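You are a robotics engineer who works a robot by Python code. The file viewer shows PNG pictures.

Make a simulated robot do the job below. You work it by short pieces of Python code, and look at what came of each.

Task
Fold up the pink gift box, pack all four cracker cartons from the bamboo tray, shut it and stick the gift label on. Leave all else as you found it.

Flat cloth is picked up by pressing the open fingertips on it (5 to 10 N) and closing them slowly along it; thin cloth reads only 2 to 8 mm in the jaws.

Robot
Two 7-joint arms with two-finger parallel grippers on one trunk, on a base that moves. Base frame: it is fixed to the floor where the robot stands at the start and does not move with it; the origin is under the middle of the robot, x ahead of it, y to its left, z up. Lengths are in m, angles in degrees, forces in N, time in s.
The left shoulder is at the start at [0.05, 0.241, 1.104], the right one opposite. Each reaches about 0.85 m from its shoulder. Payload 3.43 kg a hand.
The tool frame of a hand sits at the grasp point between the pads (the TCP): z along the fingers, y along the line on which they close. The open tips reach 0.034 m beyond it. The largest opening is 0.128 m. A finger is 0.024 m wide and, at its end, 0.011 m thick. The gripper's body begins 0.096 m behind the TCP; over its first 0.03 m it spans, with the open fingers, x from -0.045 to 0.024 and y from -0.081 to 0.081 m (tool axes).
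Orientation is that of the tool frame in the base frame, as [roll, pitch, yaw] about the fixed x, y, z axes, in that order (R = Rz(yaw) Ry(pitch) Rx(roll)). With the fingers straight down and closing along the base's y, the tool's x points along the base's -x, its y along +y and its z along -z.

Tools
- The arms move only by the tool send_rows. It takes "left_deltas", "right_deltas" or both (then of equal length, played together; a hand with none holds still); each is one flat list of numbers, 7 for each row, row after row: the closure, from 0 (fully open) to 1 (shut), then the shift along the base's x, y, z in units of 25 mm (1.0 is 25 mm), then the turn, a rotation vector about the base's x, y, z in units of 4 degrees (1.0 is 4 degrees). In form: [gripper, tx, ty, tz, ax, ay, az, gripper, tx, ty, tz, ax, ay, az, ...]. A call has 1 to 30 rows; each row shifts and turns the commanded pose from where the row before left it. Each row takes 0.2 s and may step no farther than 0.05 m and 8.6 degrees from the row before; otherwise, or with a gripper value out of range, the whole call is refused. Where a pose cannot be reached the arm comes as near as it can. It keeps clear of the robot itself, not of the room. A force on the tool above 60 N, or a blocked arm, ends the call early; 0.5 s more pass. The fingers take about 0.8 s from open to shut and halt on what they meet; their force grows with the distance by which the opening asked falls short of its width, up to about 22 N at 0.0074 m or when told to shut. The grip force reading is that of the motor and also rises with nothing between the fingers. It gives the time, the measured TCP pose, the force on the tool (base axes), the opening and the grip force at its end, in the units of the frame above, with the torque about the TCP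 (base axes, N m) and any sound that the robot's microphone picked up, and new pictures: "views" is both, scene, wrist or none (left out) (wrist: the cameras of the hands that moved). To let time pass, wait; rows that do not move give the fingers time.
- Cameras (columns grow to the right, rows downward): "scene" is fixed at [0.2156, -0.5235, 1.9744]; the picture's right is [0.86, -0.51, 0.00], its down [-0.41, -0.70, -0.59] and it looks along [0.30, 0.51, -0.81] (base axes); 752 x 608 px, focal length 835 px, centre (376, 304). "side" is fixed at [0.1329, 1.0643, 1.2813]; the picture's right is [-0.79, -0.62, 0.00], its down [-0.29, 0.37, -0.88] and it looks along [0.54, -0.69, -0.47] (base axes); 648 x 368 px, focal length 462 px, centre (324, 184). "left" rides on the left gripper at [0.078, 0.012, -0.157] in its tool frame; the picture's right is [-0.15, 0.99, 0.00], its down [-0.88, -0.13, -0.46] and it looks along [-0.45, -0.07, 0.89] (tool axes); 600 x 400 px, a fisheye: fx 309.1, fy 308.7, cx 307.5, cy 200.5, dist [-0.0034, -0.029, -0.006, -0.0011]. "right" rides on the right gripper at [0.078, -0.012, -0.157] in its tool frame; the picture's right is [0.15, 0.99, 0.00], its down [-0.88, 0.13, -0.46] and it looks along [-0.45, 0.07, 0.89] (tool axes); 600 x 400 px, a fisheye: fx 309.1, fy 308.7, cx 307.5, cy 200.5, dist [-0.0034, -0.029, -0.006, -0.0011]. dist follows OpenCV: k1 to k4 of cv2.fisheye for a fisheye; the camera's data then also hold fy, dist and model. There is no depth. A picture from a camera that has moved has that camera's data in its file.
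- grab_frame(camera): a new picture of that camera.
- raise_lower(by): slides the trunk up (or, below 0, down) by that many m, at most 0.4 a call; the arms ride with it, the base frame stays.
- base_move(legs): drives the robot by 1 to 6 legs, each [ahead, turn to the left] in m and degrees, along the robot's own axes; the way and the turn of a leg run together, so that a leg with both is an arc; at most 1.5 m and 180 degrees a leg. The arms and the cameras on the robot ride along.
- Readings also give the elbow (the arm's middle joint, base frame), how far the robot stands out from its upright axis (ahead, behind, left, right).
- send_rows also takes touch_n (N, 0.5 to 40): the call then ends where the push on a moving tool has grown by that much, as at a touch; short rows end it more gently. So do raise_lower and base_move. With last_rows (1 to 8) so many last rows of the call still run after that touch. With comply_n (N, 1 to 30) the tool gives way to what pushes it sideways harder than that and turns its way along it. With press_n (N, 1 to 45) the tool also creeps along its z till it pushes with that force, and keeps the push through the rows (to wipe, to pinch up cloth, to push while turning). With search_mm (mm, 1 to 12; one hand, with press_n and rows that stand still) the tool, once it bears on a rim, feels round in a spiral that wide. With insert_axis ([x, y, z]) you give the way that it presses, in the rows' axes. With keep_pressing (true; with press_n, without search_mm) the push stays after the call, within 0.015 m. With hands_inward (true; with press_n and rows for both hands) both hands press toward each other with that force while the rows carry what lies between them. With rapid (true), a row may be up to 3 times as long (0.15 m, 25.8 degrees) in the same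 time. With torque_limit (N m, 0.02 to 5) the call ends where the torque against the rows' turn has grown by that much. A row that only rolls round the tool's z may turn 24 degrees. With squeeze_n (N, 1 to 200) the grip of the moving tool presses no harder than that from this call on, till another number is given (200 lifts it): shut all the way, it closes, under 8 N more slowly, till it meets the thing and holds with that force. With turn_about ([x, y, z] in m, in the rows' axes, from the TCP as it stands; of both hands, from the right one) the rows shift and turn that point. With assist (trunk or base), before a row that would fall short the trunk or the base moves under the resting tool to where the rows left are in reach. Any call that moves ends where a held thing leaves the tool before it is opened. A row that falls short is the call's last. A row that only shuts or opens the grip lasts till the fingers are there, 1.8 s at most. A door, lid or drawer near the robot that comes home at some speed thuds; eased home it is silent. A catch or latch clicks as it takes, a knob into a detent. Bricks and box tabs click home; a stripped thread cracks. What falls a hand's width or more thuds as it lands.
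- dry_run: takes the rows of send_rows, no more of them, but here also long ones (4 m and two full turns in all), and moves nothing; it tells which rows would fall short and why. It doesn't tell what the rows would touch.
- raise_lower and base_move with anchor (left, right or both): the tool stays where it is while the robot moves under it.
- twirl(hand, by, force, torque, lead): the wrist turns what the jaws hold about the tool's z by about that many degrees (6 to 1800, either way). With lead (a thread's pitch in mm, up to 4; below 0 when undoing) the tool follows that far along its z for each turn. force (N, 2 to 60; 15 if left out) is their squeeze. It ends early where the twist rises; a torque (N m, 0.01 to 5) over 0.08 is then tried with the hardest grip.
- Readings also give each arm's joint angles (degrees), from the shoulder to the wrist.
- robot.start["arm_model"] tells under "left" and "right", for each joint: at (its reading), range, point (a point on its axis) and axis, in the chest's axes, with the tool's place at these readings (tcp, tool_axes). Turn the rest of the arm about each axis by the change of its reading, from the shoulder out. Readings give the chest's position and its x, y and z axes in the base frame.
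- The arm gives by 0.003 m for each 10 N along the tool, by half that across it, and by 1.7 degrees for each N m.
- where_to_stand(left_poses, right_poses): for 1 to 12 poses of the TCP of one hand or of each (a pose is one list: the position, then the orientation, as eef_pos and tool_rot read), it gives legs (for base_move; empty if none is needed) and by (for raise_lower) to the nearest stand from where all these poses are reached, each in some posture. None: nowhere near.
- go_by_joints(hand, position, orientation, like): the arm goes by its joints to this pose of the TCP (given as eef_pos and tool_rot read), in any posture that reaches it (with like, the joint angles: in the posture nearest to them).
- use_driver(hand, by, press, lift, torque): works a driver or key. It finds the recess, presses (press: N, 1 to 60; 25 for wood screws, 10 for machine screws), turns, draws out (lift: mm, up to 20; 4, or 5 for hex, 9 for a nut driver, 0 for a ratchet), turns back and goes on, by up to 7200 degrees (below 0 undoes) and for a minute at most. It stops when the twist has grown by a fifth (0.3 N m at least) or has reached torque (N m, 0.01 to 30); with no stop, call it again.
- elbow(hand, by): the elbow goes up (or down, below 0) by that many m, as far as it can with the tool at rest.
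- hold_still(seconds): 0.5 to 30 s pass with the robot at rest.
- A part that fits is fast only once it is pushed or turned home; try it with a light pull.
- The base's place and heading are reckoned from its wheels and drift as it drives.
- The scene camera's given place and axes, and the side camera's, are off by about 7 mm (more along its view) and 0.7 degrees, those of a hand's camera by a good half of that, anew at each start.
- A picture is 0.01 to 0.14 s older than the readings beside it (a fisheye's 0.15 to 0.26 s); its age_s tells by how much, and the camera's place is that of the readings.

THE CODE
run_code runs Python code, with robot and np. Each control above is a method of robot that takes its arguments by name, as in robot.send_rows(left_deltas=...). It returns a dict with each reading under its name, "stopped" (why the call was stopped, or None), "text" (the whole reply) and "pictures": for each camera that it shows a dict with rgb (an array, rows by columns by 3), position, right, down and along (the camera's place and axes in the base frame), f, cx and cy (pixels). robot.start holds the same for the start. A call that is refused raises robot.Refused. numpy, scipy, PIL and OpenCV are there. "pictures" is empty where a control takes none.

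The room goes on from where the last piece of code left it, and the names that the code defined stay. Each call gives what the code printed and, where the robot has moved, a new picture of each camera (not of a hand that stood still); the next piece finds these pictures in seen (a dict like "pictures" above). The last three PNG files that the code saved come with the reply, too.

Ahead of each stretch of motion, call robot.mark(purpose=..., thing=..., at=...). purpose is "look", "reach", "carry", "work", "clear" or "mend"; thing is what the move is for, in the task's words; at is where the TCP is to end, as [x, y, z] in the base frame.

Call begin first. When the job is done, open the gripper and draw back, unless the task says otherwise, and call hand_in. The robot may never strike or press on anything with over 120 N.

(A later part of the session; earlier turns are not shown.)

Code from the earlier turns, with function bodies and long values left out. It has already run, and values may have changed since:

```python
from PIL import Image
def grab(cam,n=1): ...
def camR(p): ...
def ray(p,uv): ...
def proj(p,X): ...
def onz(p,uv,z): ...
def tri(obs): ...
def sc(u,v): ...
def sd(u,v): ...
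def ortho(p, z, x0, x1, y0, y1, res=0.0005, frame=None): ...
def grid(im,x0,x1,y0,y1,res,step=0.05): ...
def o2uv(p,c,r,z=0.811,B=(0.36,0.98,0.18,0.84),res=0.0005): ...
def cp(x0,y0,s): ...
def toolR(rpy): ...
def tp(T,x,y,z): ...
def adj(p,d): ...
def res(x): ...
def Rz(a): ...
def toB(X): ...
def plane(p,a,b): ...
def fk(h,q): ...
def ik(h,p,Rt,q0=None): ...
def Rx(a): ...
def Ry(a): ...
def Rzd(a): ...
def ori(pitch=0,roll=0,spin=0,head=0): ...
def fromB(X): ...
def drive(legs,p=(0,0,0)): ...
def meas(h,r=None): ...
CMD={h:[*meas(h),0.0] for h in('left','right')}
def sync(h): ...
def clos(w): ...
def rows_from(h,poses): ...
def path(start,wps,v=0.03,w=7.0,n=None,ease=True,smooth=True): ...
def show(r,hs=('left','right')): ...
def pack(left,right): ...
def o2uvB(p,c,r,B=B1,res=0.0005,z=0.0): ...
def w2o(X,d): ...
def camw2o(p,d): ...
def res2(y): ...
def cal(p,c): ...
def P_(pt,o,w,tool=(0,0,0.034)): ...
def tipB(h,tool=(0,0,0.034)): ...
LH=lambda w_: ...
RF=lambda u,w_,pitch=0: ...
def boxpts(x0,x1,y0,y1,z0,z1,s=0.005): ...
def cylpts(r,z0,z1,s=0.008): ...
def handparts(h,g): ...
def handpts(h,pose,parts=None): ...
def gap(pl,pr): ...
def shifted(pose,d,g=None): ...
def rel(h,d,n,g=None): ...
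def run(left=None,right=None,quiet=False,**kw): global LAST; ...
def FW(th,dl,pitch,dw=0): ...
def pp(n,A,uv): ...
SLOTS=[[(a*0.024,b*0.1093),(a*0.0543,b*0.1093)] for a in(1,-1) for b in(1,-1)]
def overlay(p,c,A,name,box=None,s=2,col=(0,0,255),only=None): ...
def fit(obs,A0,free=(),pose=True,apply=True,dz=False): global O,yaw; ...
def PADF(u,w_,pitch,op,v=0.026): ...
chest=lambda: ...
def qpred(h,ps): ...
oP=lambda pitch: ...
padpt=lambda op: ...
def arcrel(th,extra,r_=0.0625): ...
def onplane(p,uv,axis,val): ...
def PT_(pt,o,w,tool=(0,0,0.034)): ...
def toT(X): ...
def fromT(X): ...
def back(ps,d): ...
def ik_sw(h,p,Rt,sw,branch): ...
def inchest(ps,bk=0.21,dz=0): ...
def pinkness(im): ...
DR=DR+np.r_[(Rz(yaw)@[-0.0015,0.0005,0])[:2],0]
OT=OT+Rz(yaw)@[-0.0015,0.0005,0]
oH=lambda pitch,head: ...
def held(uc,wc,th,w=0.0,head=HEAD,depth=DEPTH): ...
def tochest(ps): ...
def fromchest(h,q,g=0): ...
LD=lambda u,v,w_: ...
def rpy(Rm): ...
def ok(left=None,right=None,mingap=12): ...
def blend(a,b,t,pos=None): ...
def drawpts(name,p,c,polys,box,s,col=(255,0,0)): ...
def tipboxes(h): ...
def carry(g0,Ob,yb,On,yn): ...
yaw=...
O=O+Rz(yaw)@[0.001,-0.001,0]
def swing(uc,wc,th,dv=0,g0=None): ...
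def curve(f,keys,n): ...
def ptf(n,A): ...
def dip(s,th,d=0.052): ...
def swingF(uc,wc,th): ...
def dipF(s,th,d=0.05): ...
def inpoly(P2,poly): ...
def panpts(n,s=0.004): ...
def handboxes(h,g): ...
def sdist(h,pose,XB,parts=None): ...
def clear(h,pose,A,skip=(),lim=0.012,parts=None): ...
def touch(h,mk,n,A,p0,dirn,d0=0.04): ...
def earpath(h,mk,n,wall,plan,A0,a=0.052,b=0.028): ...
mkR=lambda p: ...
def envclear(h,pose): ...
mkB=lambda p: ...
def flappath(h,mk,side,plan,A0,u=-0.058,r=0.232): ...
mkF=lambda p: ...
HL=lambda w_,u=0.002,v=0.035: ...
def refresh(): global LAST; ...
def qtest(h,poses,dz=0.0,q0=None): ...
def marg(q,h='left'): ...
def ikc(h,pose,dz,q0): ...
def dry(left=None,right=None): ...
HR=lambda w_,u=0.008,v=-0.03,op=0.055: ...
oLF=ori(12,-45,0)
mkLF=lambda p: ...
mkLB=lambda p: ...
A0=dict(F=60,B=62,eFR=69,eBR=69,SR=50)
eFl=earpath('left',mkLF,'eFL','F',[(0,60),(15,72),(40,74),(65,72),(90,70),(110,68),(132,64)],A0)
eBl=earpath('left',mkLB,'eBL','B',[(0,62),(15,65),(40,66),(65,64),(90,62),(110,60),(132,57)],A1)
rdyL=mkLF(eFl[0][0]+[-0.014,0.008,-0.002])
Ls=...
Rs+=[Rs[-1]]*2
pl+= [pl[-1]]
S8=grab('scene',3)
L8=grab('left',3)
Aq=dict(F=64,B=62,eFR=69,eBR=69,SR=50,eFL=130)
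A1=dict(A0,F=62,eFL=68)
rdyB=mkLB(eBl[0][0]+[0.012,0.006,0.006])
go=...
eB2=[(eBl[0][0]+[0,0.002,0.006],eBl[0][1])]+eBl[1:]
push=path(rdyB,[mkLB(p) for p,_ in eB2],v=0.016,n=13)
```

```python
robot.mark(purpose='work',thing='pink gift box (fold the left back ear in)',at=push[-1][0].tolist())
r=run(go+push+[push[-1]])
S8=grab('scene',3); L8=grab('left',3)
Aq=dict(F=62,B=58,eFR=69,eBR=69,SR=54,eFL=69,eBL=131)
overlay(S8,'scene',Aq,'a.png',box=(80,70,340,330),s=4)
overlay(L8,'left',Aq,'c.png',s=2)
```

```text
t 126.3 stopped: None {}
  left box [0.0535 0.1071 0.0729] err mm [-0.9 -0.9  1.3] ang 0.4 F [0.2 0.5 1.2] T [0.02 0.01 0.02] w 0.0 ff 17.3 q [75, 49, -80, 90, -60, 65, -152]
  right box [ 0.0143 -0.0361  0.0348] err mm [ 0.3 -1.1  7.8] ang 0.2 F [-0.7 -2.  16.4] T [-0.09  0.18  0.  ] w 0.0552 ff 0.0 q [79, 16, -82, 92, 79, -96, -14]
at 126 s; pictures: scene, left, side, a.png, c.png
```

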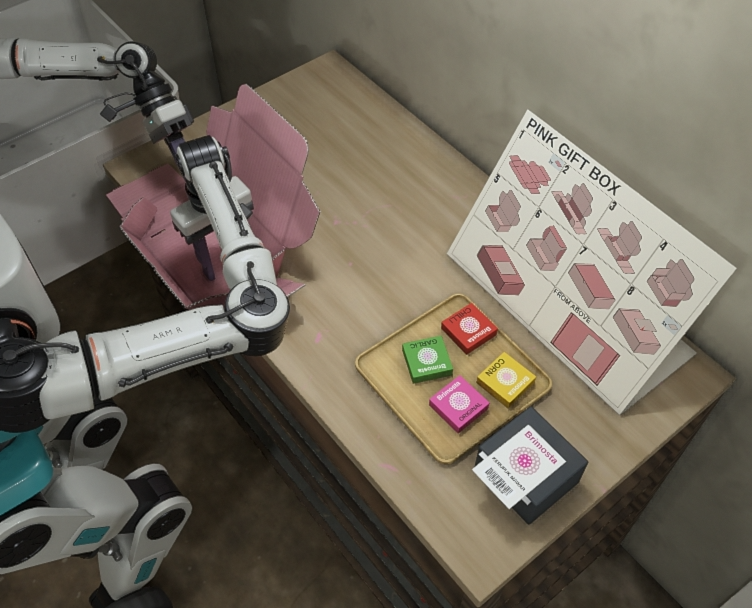

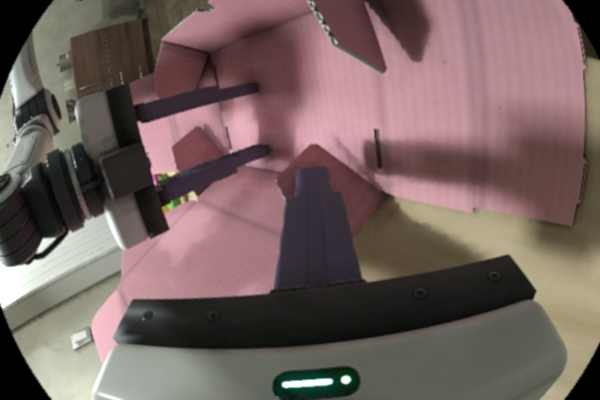

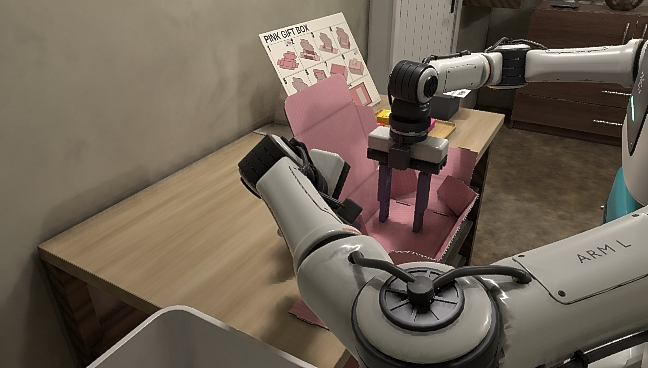

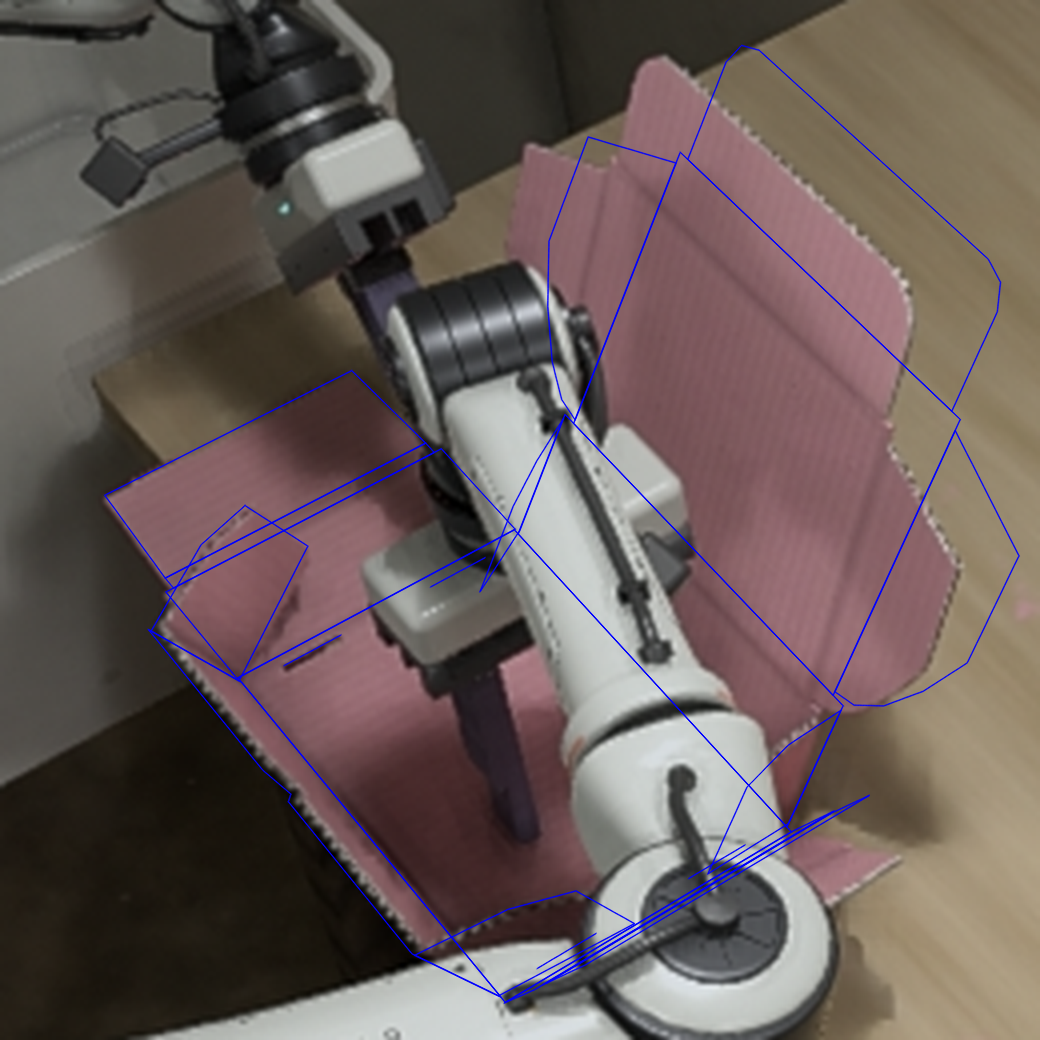

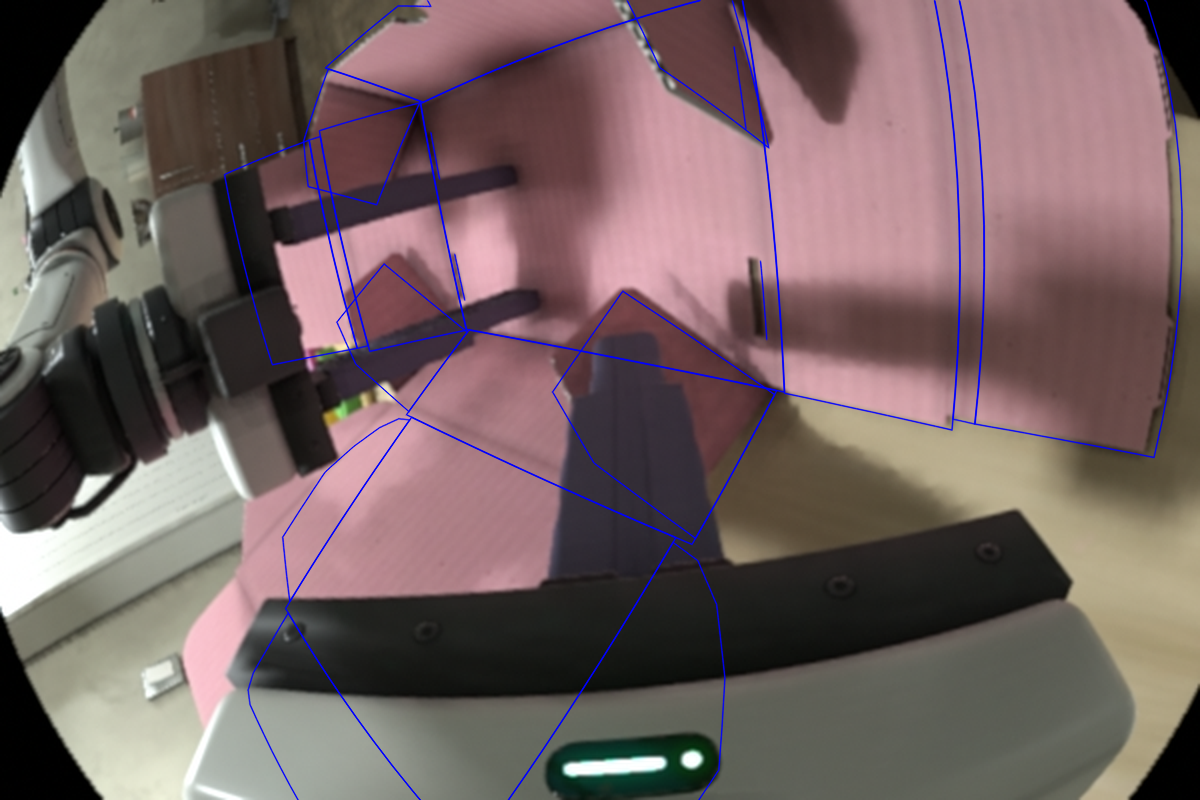

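```python
A1=dict(F=62,B=64,eFR=69,eBR=69,SR=50,eFL=69,eBL=69)
out=path(CMD['left'],[P_((0.032,0.122,0.055),ori(2,-43,0),0),P_((0.018,0.175,0.06),ori(16,-32,0),0),P_((0.02,0.215,0.055),ori(30,-24,0),0)],v=0.025)
for l in out: print(toB(l[0]+l[1]@[0,0,.034]).round(3),clear('left',l,A1),envclear('left',l))
print(dry(None,back([tuple(CMD['right'])],0.125))[:200])
if ok(out):
    robot.mark(purpose='reach',thing='pink gift box (left side flap)',at=P_((-0.105,0.215,0.055),ori(30,-24,0),0)[0].tolist())
    r=run(out)
    cmdR=[CMD['right'][0].copy(),CMD['right'][1].copy(),CMD['right'][2]]
    r=robot.base_move(legs=[[-0.125,0]],anchor='right'); LAST=r
    print(r['stopped']); show(r)
    r=robot.hold_still(seconds=0.5); LAST=r; show(r); print(r['robot x, y, heading'])
```

```text
[0.049 0.091 0.049] {'eBL': (-5, 'f+r')} {}
[0.04  0.107 0.052] {'eBL': (-4, 'f+r')} {}
[0.032 0.126 0.055] {'eBL': (-5, 'f+')} {}
[0.026 0.144 0.057] {'eBL': (-2, 'f-')} {}
[0.021 0.163 0.059] {} {}
[0.019 0.18  0.059] {} {}
[0.019 0.196 0.057] {} {}
[0.02  0.209 0.056] {} {}
[0.02  0.215 0.055] {} {}
every row is in reach
rows 9 min gap 98 | every row is in reach
t 128.5 stopped: None {}
  left box [0.0025 0.2277 0.0837] err mm [-0.5  0.8  1.8] ang 0.2 F [-0.6  0.1  0.3] T [-0.01  0.02 -0.02] w 0.0 ff 17.5 q [76, 81, -82, 132, -107, 51, -120]
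  right box [ 0.0143 -0.036   0.0348] err mm [ 0.3 -1.   7.8] ang 0.2 F [-1.6 -1.4 15.8] T [-0.11  0.16  0.01] w 0.0552 ff 0.1 q [79, 16, -82, 92, 79, -96, -14]
None
t 131.5 stopped: None {}
  left box [-0.1225  0.2256  0.0845] err mm [-125.5   -1.4    2.6] ang 0.1 F [-0.6 -0.6  0. ] T [-0.01  0.01 -0.04] w 0.0 ff 17.5 q [76, 81, -82, 132, -107, 51, -120]
  right box [ 0.0141 -0.0359  0.0348] err mm [ 0.1 -0.9  7.8] ang 0.0 F [-0.4 -1.6 14.9] T [-0.09  0.09 -0.02] w 0.0551 ff 0.0 q [82, 3, -81, 52, 79, -92, -40]
t 132.0 stopped: None {}
  left box [-0.121   0.2258  0.0835] err mm [-124.    -1.2    1.6] ang 0.3 F [-0.  -0.2 -0.9] T [-0.   -0.03  0.05] w 0.0 ff 17.8 q [76, 81, -82, 132, -107, 51, -120]
  right box [ 0.0153 -0.0353  0.0349] err mm [ 1.3 -0.3  7.9] ang 0.0 F [0.6 1.1 2.4] T [-0.03  0.03 -0.01] w 0.0552 ff 0.0 q [82, 2, -81, 52, 79, -92, -40]
[-0.0861, 0.3383, 8.8]
at 132 s; pictures: scene, left, side
```

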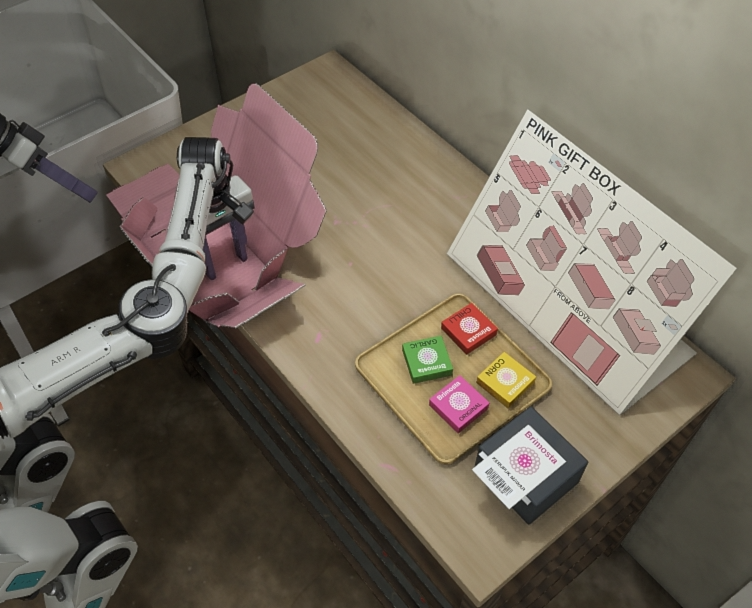

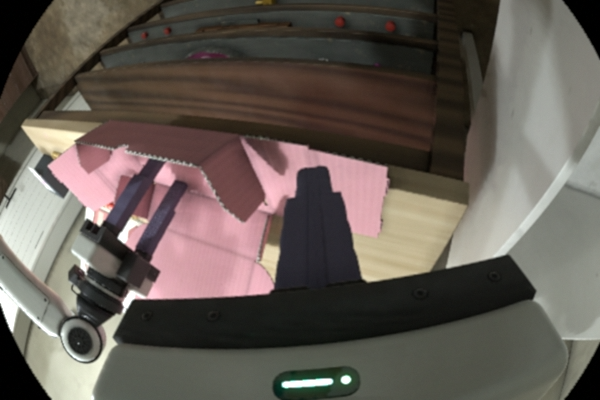

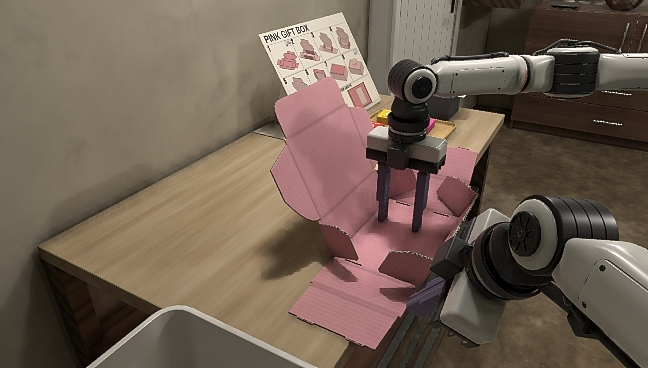

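```python
sync('left'); sync('right')
S8=grab('scene',3); D8=grab('side',3); L8=grab('left',4); R8=grab('right',4)
Aq=dict(F=63,B=65,eFR=70,eBR=70,SR=52,eFL=69,eBL=69)
overlay(L8,'left',Aq,'a.png',box=(20,90,480,320),s=3)
overlay(R8,'right',Aq,'b.png',s=2)
overlay(D8,'side',Aq,'c.png',box=(250,60,520,368),s=4)
```

```text
at 132 s; pictures: a.png, b.png, c.png
```

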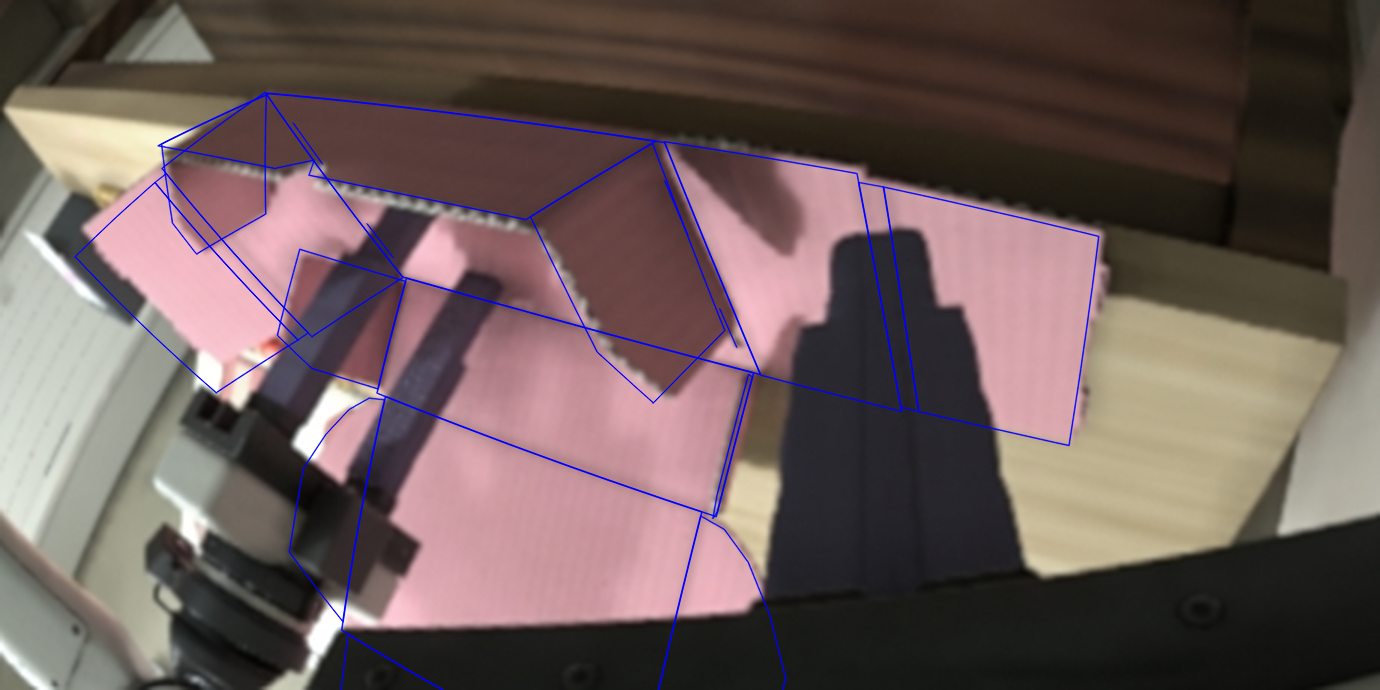

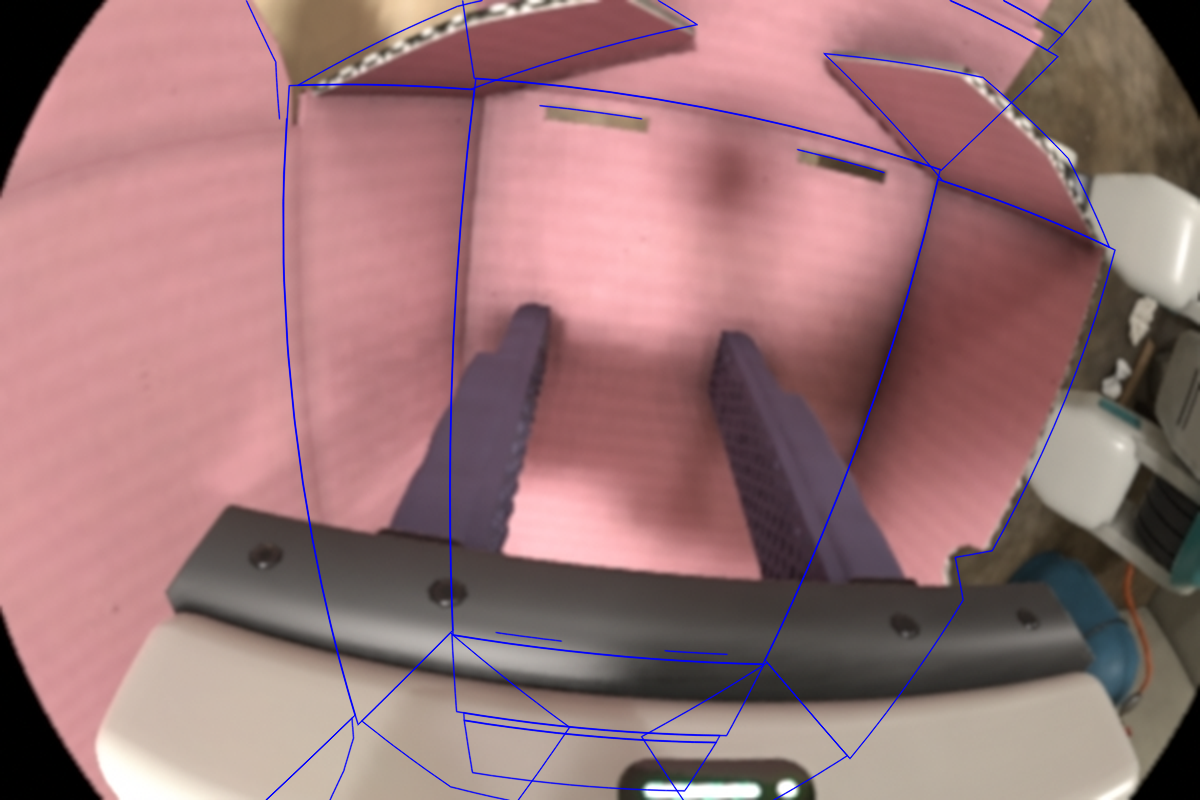

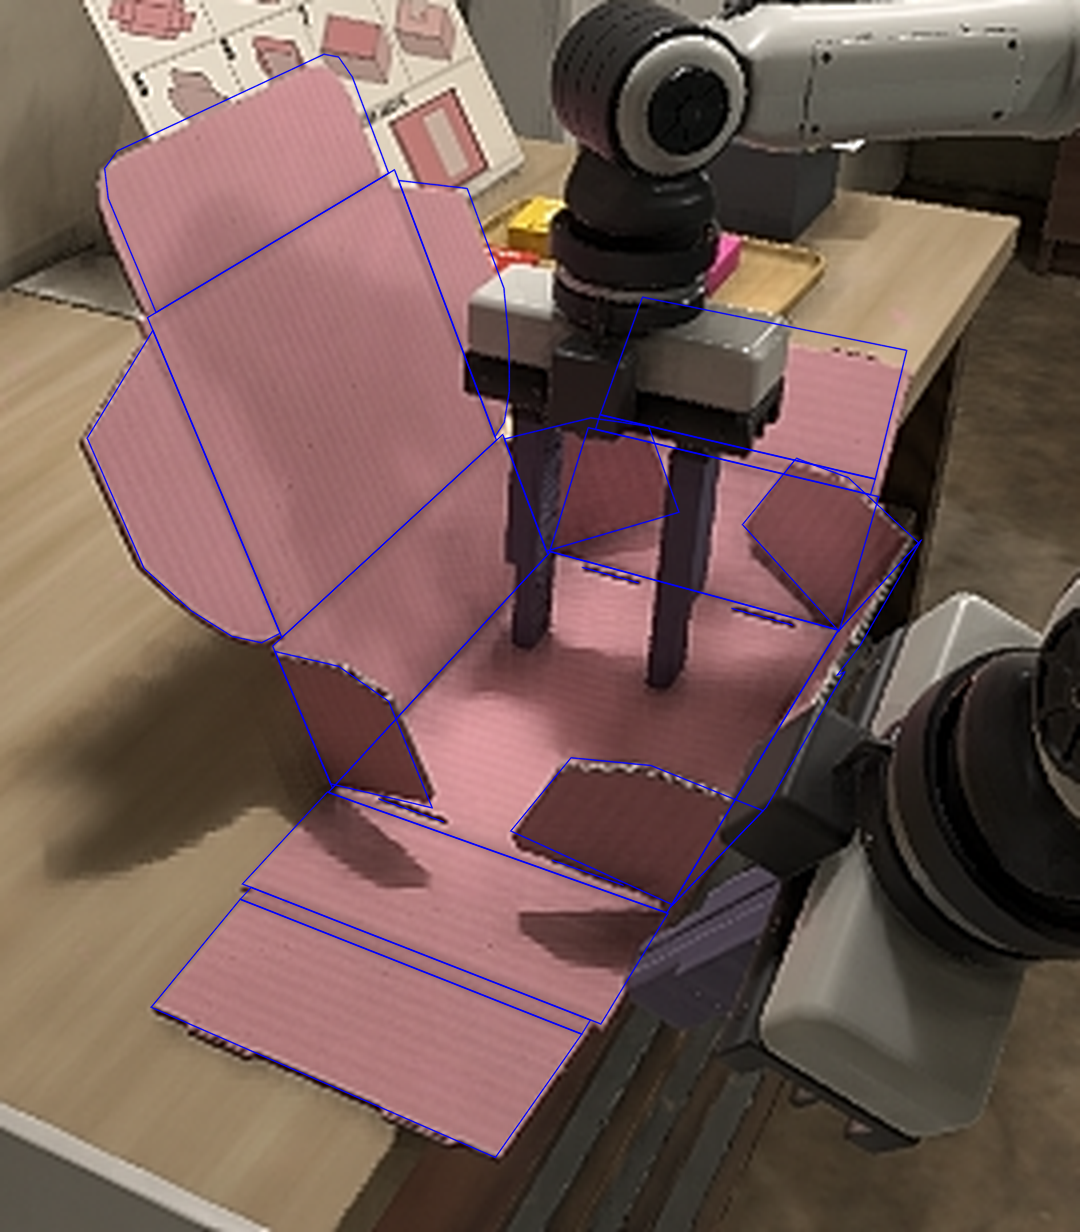

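```python
print(SLOTS)
cR=cp(0,0,2); cL=cp(20,90,3)
obs=[(R8,'right','base',(0.053,-0.1093),cR(546,114)),(R8,'right','base',(0.0215,-0.1093),cR(648,126)),(R8,'right','base',(-0.0215,-0.1093),cR(798,158)),(R8,'right','base',(-0.053,-0.1093),cR(885,177)),
 (L8,'left','IL',(-0.068,0.257),cL(1101,235)),(L8,'left','IL',(0.068,0.257),cL(1073,447)),(L8,'left','SL',(-0.075,0.1835),cL(863,172))]
Ob,yb=O.copy(),yaw
fit(obs,Aq,apply=False)
```

```text
[[(0.024, 0.1093), (0.0543, 0.1093)], [(0.024, -0.1093), (0.0543, -0.1093)], [(-0.024, 0.1093), (-0.0543, 0.1093)], [(-0.024, -0.1093), (-0.0543, -0.1093)]]
shift mm [-1.3  2.   0. ] turn -0.04 {} res [[0.7, -0.7], [2.7, 0.5], [-2.9, -1.7], [-1.1, 0.6], [1.6, -0.1], [0.1, -0.7], [-0.2, -0.2]]
at 132 s; pictures: none, as the robot has not moved
```

```python
def drift(du,dv):
    global O,OT,DR
    d=Rz(yaw)@np.array([du,dv,0.]); O=O+d; OT=OT+d; DR=np.array(DR)+[d[0],d[1],0]
drift(-0.0013,0.002)
A1=dict(F=63,B=65,eFR=70,eBR=70,SR=54,eFL=69,eBL=69)
oLS=ori(50,-15,0); mkS=lambda p:P_(p,oLS,0.0)
fL=flappath('left',mkS,'L',[(0,0),(8,2),(20,3),(35,3),(50,3),(65,3),(80,3),(96,3)],A1,u=-0.055,r=0.226)
for p,A_ in fL: print(p.round(3),clear('left',mkS(p),A_),envclear('left',mkS(p)))
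p0=fL[0][0]
dipL=path(CMD['left'],[P_((-0.098,0.224,0.02),ori(44,-18,0),0),mkS((-0.088,p0[1],p0[2]+0.010)),mkS(p0+[-0.004,0,-0.004])],v=0.018)
for l in dipL: print(toB(l[0]+l[1]@[0,0,.034]).round(3),clear('left',l,A1),envclear('left',l))
lift=path(dipL[-1],[mkS(p) for p,_ in fL],v=0.018,n=15)
pr=rel('right',(0,0,-0.008),3)
ok(dipL+lift,pr)
```

```text
[-0.055  0.226 -0.032] {'IL': (0, 'f-')} {'table': 14}
[-0.055  0.231 -0.013] {'IL': (0, 'f-')} {'table': 14}
[-0.055  0.231  0.015] {'IL': (0, 'f-')} {}
[-0.055  0.221  0.046] {'IL': (0, 'f-')} {}
[-0.055  0.201  0.075] {'IL': (0, 'f-')} {}
[-0.055  0.173  0.096] {'IL': (0, 'f-')} {}
[-0.055  0.144  0.108] {'IL': (0, 'f-')} {}
[-0.055  0.114  0.112] {'IL': (0, 'f-')} {}
[-0.102  0.214  0.051] {} {}
[-0.1    0.218  0.039] {} {}
[-0.098  0.222  0.025] {} {}
[-0.096  0.224  0.01 ] {} {}
[-0.092  0.225 -0.004] {} {}
[-0.087  0.226 -0.018] {'IL': (10, 'f-')} {}
[-0.077  0.226 -0.028] {'IL': (10, 'f-')} {}
[-0.065  0.226 -0.033] {'IL': (7, 'f-')} {}
[-0.059  0.226 -0.036] {'IL': (6, 'f-')} {'table': 18}
rows 24 min gap 103 | every row is in reach
at 132 s; pictures: scene, side
```

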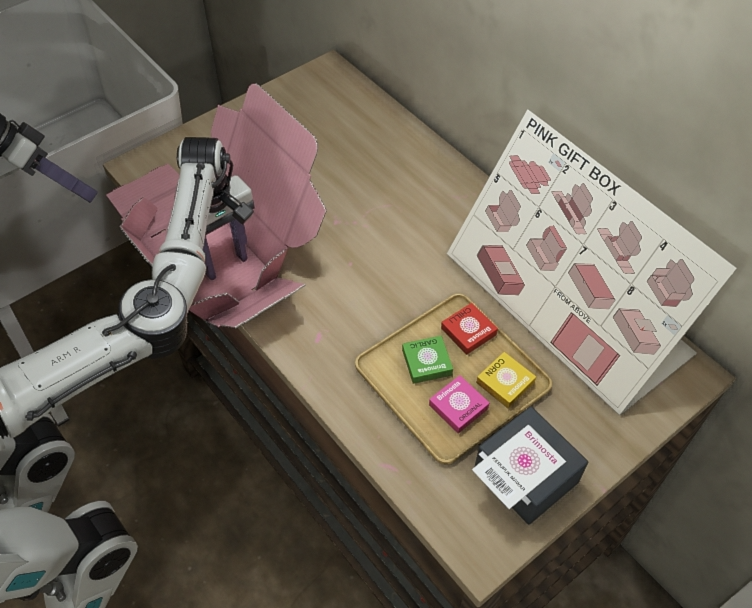

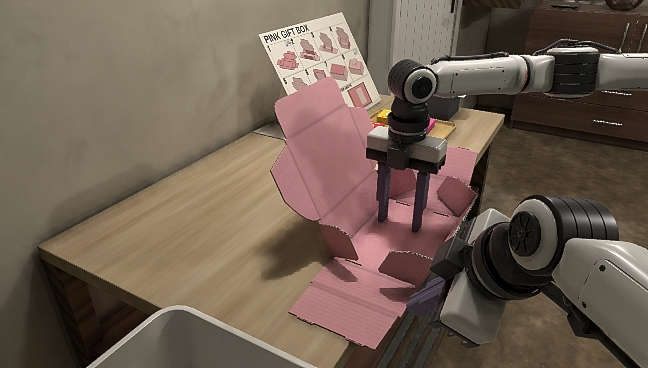

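```python
robot.mark(purpose='work',thing='pink gift box (raise the left side flap)',at=lift[-1][0].tolist())
r=run(dipL+lift[:5],pr)
F=np.linalg.norm(r['left_contact_force'])
if not r['stopped'] and F<6:
    r=run(lift[5:]+[lift[-1]])
```

```text
t 136.0 stopped: None {}
  left box [-0.0814  0.233   0.0498] err mm [-0.3  1.1 -0.8] ang 0.3 F [-2.1 -0.7 -1.3] T [ 0.01 -0.   -0.05] w 0.0 ff 17.4 q [9, 59, -23, 134, -152, 62, -119]
  right box [ 0.0168 -0.0373  0.0348] err mm [0.2 0.1 7.9] ang 0.4 F [ 1.4 -0.4 16.8] T [-0.03  0.17 -0.2 ] w 0.0551 ff 0.0 q [82, 2, -81, 52, 79, -92, -40]
t 138.0 stopped: stopped in row 8 (left hand): the arm was blocked (forearm on something outside); the commanded pose is now the measured one {}
  left box [-0.0825  0.1696  0.1225] err mm [0. 0. 0.] ang 0.0 F [-2.   1.8 -0.8] T [ 0.06  0.09 -0.01] w 0.0 ff 17.3 q [30, 46, -31, 139, -151, 87, -118]
  right box [ 0.0172 -0.0381  0.0352] err mm [0. 0. 0.] ang 0.0 F [-3.1 -0.3 10.9] T [-0.01 -0.07 -0.22] w 0.0551 ff 0.1 q [82, 2, -81, 51, 79, -92, -41]
at 138 s; hardest press of base, trunk or arm so far: 40 N; pictures: scene, left, side
```

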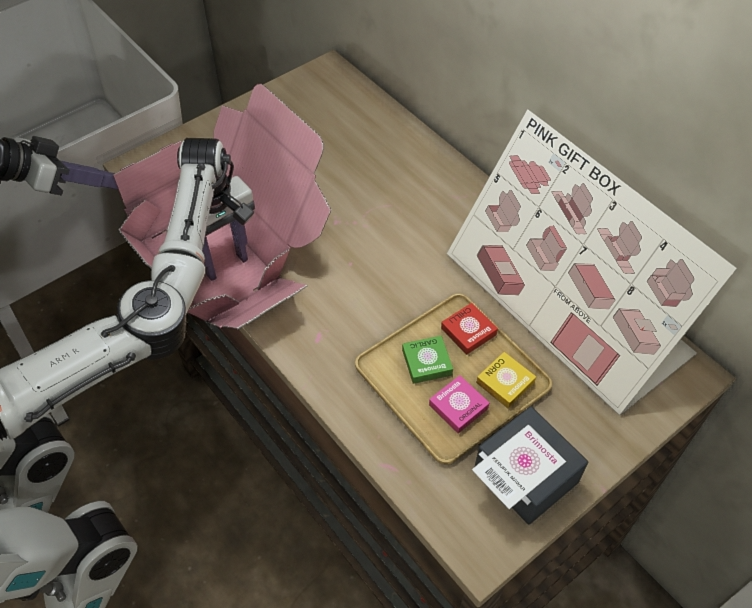

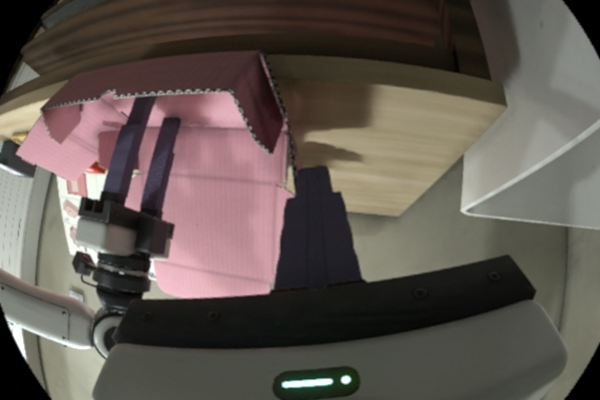

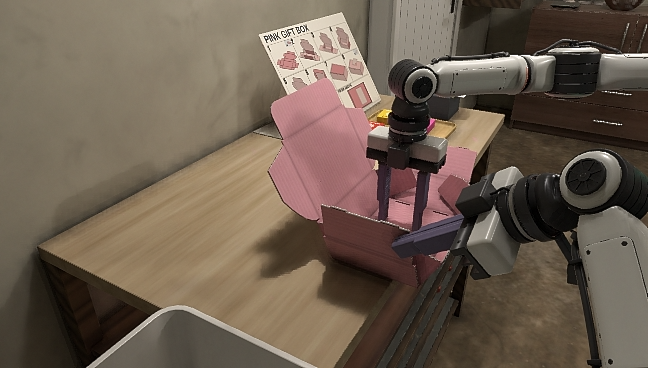

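```python
print(LAST['text'])
print('elbow T',toT(LAST['left_elbow']).round(3),'box',toB(LAST['left_elbow']).round(3))
c,Ax=chest(); a,b,pts=fk('left',np.array(LAST['left_joint angles'])); print(toT(pts@Ax+c).round(3))
S9=grab('scene',3); D9=grab('side',3); L9=grab('left',3)
im=np.hstack([S8['rgb'][0:420,0:260],S9['rgb'][0:420,0:260]]); Image.fromarray(im).resize((1300,1050),Image.LANCZOS).save('a.png')
Image.fromarray(L9['rgb']).resize((1200,800),Image.LANCZOS).save('b.png')
Image.fromarray(D9['rgb']).resize((1296,736),Image.LANCZOS).save('c.png')
```

```text
t: 138.0
left_eef_pos: [0.3513, 0.594, 0.9247]
left_tool_rot: [-158.5, 47.8, -155.4]
left_contact_force: [-2.2, 1.5, -0.8]
left_wrist_torque: [0.05, 0.1, -0.01]
left_grip_width: 0.0
left_finger_force: 17.3
left_joint angles: [29.9, 45.5, -31.1, 139.4, -151.2, 87.1, -117.8]
left_elbow: [0.0165, 0.8162, 0.9197]
right_eef_pos: [0.4783, 0.4017, 0.8374]
right_tool_rot: [180.0, 0.2, -82.3]
right_contact_force: [-3.0, -0.7, 10.9]
right_wrist_torque: [0.0, -0.07, -0.22]
right_grip_width: 0.0551
right_finger_force: 0.1
right_joint angles: [82.4, 2.3, -81.2, 51.2, 78.9, -91.8, -40.9]
right_elbow: [0.2999, 0.1647, 1.0655]
left joints allow a turn about the tool's z of: [70.0, -320.0]
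the left forearm leant on something, up to 47 N
trunk travel left (down, up): [-0.276, 0.125]
robot x, y, heading: [-0.0863, 0.3381, 8.8]
stands out: [0.637, 0.28, 0.524, 0.303]
chest position: [-0.0918, 0.3368, 1.1049]
chest axes: [[0.9886, 0.1507, 0.0018], [-0.1507, 0.9886, 0.002], [-0.0015, -0.0022, 1.0]]
hardest press of base, trunk or arm so far: 40 N
stops so far: 1
stopped in row 8 (left hand): the arm was blocked (forearm on something outside); the commanded pose is now the measured one
elbow T [-0.525  0.4    0.117] box [-0.384  0.435  0.117]
[[-0.651  0.118  0.303]
 [-0.652  0.182  0.303]
 [-0.62   0.249  0.247]
 [-0.527  0.397  0.118]
 [-0.475  0.327  0.162]
 [-0.405  0.169  0.271]
 [-0.363  0.161  0.236]]
at 138 s; hardest press of base, trunk or arm so far: 40 N; pictures: a.png, b.png, c.png
```

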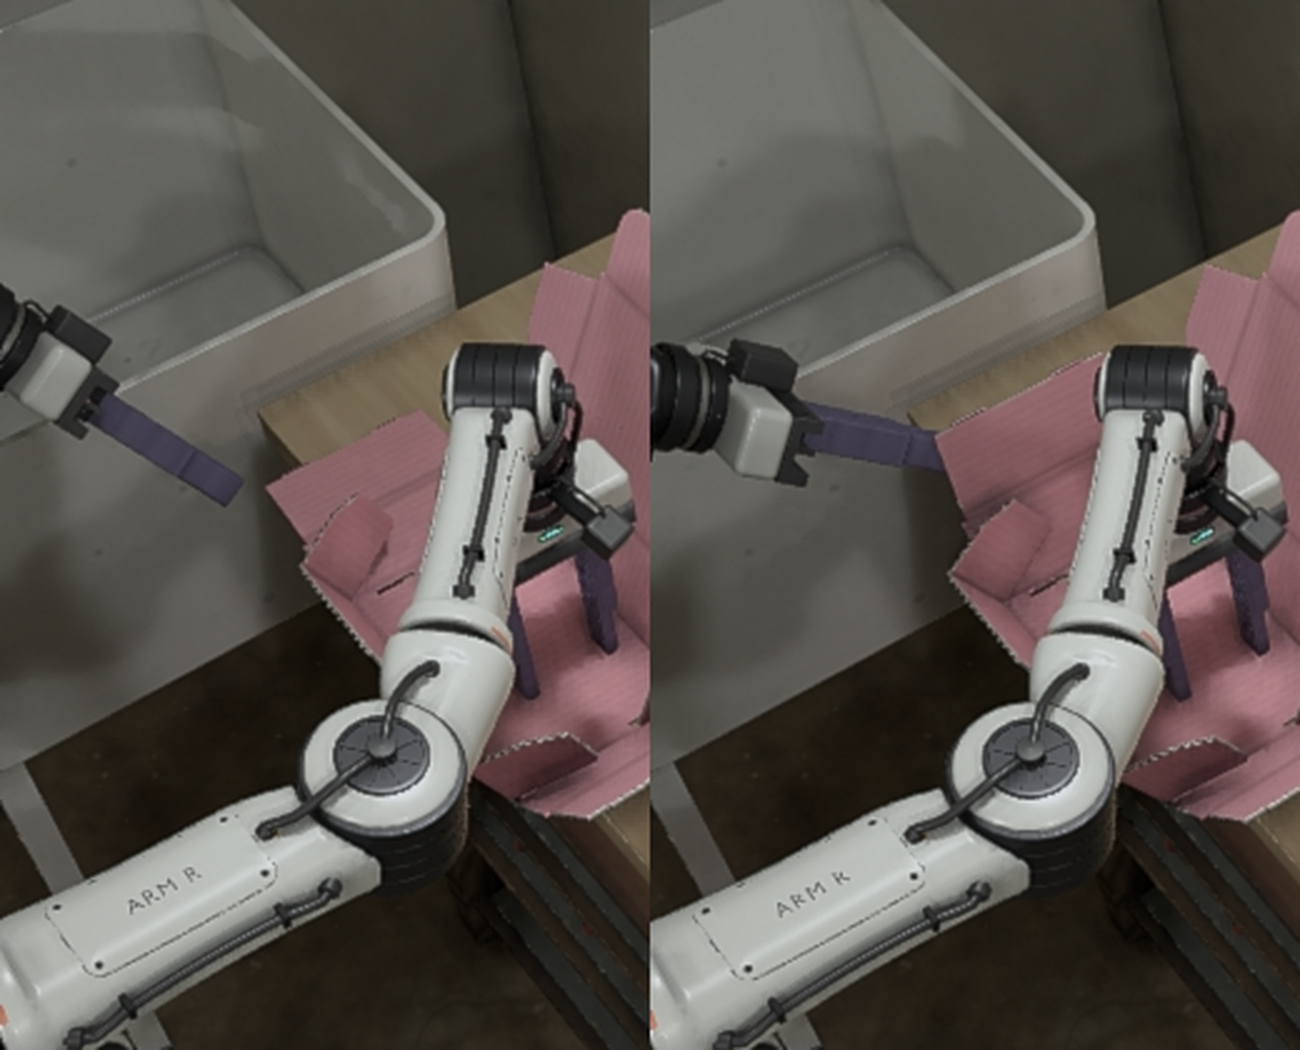

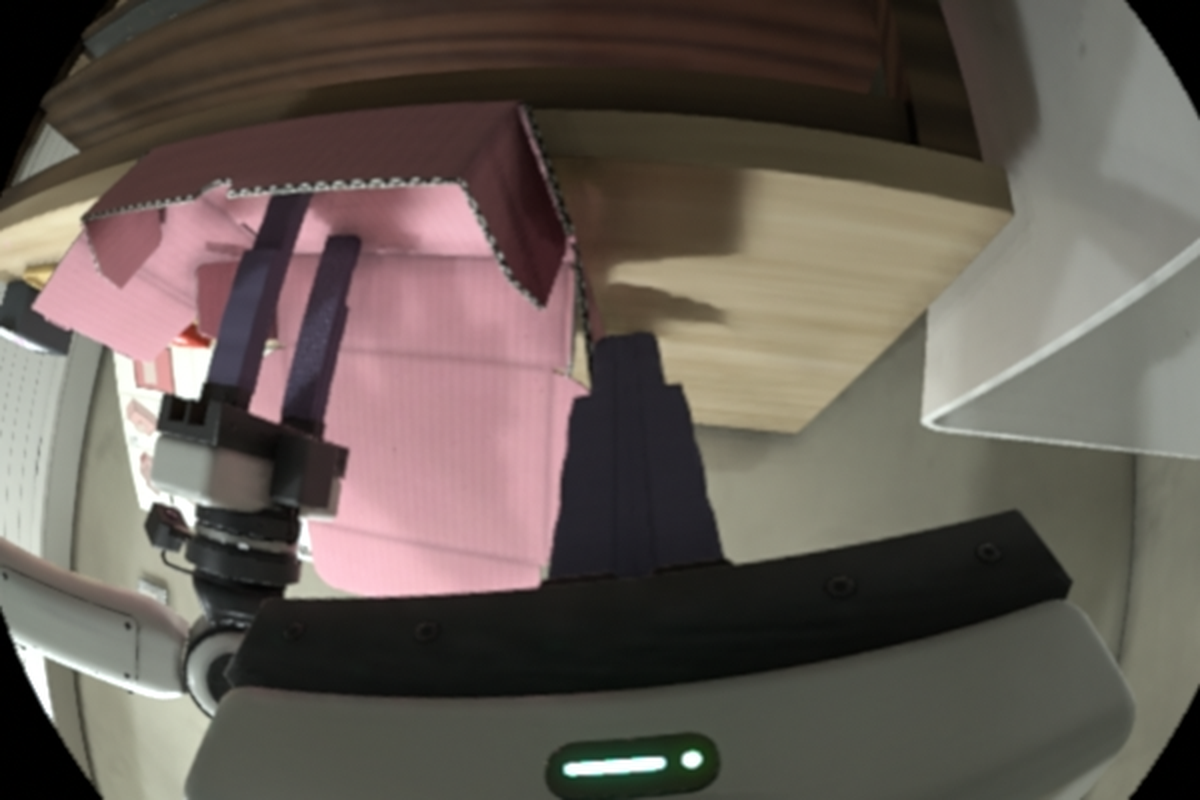

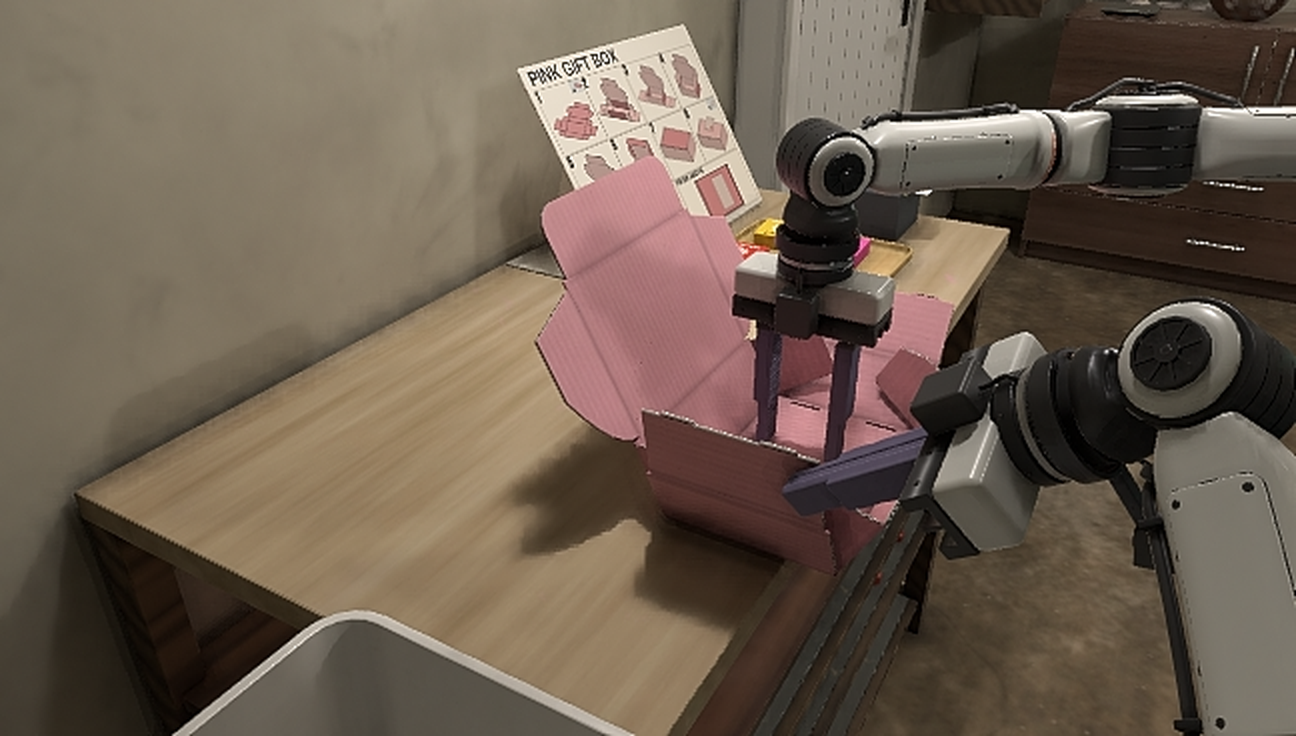

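```python
c,Ax=chest()
def swfam(h,pose,branch,sws=(30,45,60,75,90,105)):
    p,Rt=tochest(pose); c,Ax=chest()
    for sw in sws:
        q,cost=ik_sw(h,p,Rt,sw,branch); a,b,pts=fk(h,q)
        print('  sw',sw,q.round().astype(int).tolist(),round(cost,1),'marg',round(marg(q,h)),'elbow T',toT(pts[3]@Ax+c).round(3))
swfam('left',tuple(CMD['left']),1)
for o in((30,-15,0),(15,-10,0)):
    print(o); swfam('left',P_((-0.045,0.114,0.112),ori(*o),0),1,(60,75,90))
print(tipB('left').round(3))
```

```text
sw 30 [19, 26, -16, 139, -159, 96, -137] 0.0 marg 5 elbow T [-0.541  0.316  0.046]
  sw 45 [25, 39, -25, 139, -153, 90, -124] 0.0 marg 5 elbow T [-0.532  0.374  0.09 ]
  sw 60 [36, 51, -38, 139, -149, 83, -112] 0.0 marg 5 elbow T [-0.523  0.417  0.147]
  sw 75 [54, 60, -60, 139, -147, 76, -99] 0.0 marg 5 elbow T [-0.512  0.445  0.214]
  sw 90 [83, 64, -91, 139, -146, 68, -87] 0.0 marg 5 elbow T [-0.502  0.454  0.286]
  sw 105 [112, 60, -122, 139, -147, 60, -74] 0.0 marg 5 elbow T [-0.493  0.443  0.357]
(30, -15, 0)
  sw 60 [60, 41, -48, 121, -122, 94, -114] 0.0 marg 21 elbow T [-0.436  0.377  0.195]
  sw 75 [75, 48, -66, 121, -115, 82, -108] 0.0 marg 23 elbow T [-0.439  0.403  0.256]
  sw 90 [95, 51, -89, 121, -109, 70, -103] 0.0 marg 23 elbow T [-0.444  0.412  0.322]
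(15, -10, 0)
  sw 60 [70, 34, -52, 105, -109, 103, -121] 0.0 marg 12 elbow T [-0.399  0.345  0.225]
  sw 75 [83, 40, -69, 105, -100, 92, -117] 0.0 marg 23 elbow T [-0.405  0.369  0.279]
  sw 90 [98, 42, -88, 105, -91, 80, -116] 0.0 marg 35 elbow T [-0.413  0.378  0.338]
[-0.056  0.164  0.101]
at 138 s; hardest press of base, trunk or arm so far: 40 N; pictures: none, as the robot has not moved
```

```python
robot.mark(purpose='mend',thing='left elbow off the sink rim',at=meas('left')[0].tolist())
r=robot.elbow(hand='left',by=0.16); LAST=r; show(r); print(toT(r['left_elbow']).round(3)); print([l for l in r['text'].split('\n') if 'lean' in l or 'hardest' in l or 'elbow' in l])
S9=grab('scene',3); D9=grab('side',3); L9=grab('left',3); R9=grab('right',3)
Aq=dict(F=63,B=63,eFR=70,eBR=70,SR=54,eFL=74,eBL=74,SL=70,TL=3,IL=3)
overlay(R9,'right',Aq,'b.png',s=2)
overlay(D9,'side',Aq,'c.png',box=(250,60,520,368),s=4)
overlay(S9,'scene',Aq,'a.png',box=(80,70,340,340),s=4)
```

```text
t 139.9 stopped: None {}
  left box [-0.0818  0.1711  0.122 ] err mm [ 0.7  1.4 -0.5] ang 0.2 F [-0.1  1.  -1.1] T [ 0.02 -0.01  0.02] w 0.0 ff 17.2 q [80, 64, -88, 140, -146, 69, -88]
  right box [ 0.0174 -0.0376  0.0346] err mm [ 0.2  0.5 -0.6] ang 0.2 F [-0.2 -1.3  4.9] T [-0.04  0.03 -0.04] w 0.0551 ff 0.0 q [82, 2, -81, 51, 79, -92, -41]
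[-0.502  0.455  0.274]
['left_elbow: [0.0311, 0.8742, 1.0767]', 'right_elbow: [0.2982, 0.1637, 1.0664]', 'the left forearm leant on something, up to 22 N', 'hardest press of base, trunk or arm so far: 40 N']
at 140 s; hardest press of base, trunk or arm so far: 40 N; pictures: scene, side, b.png, c.png, a.png
```

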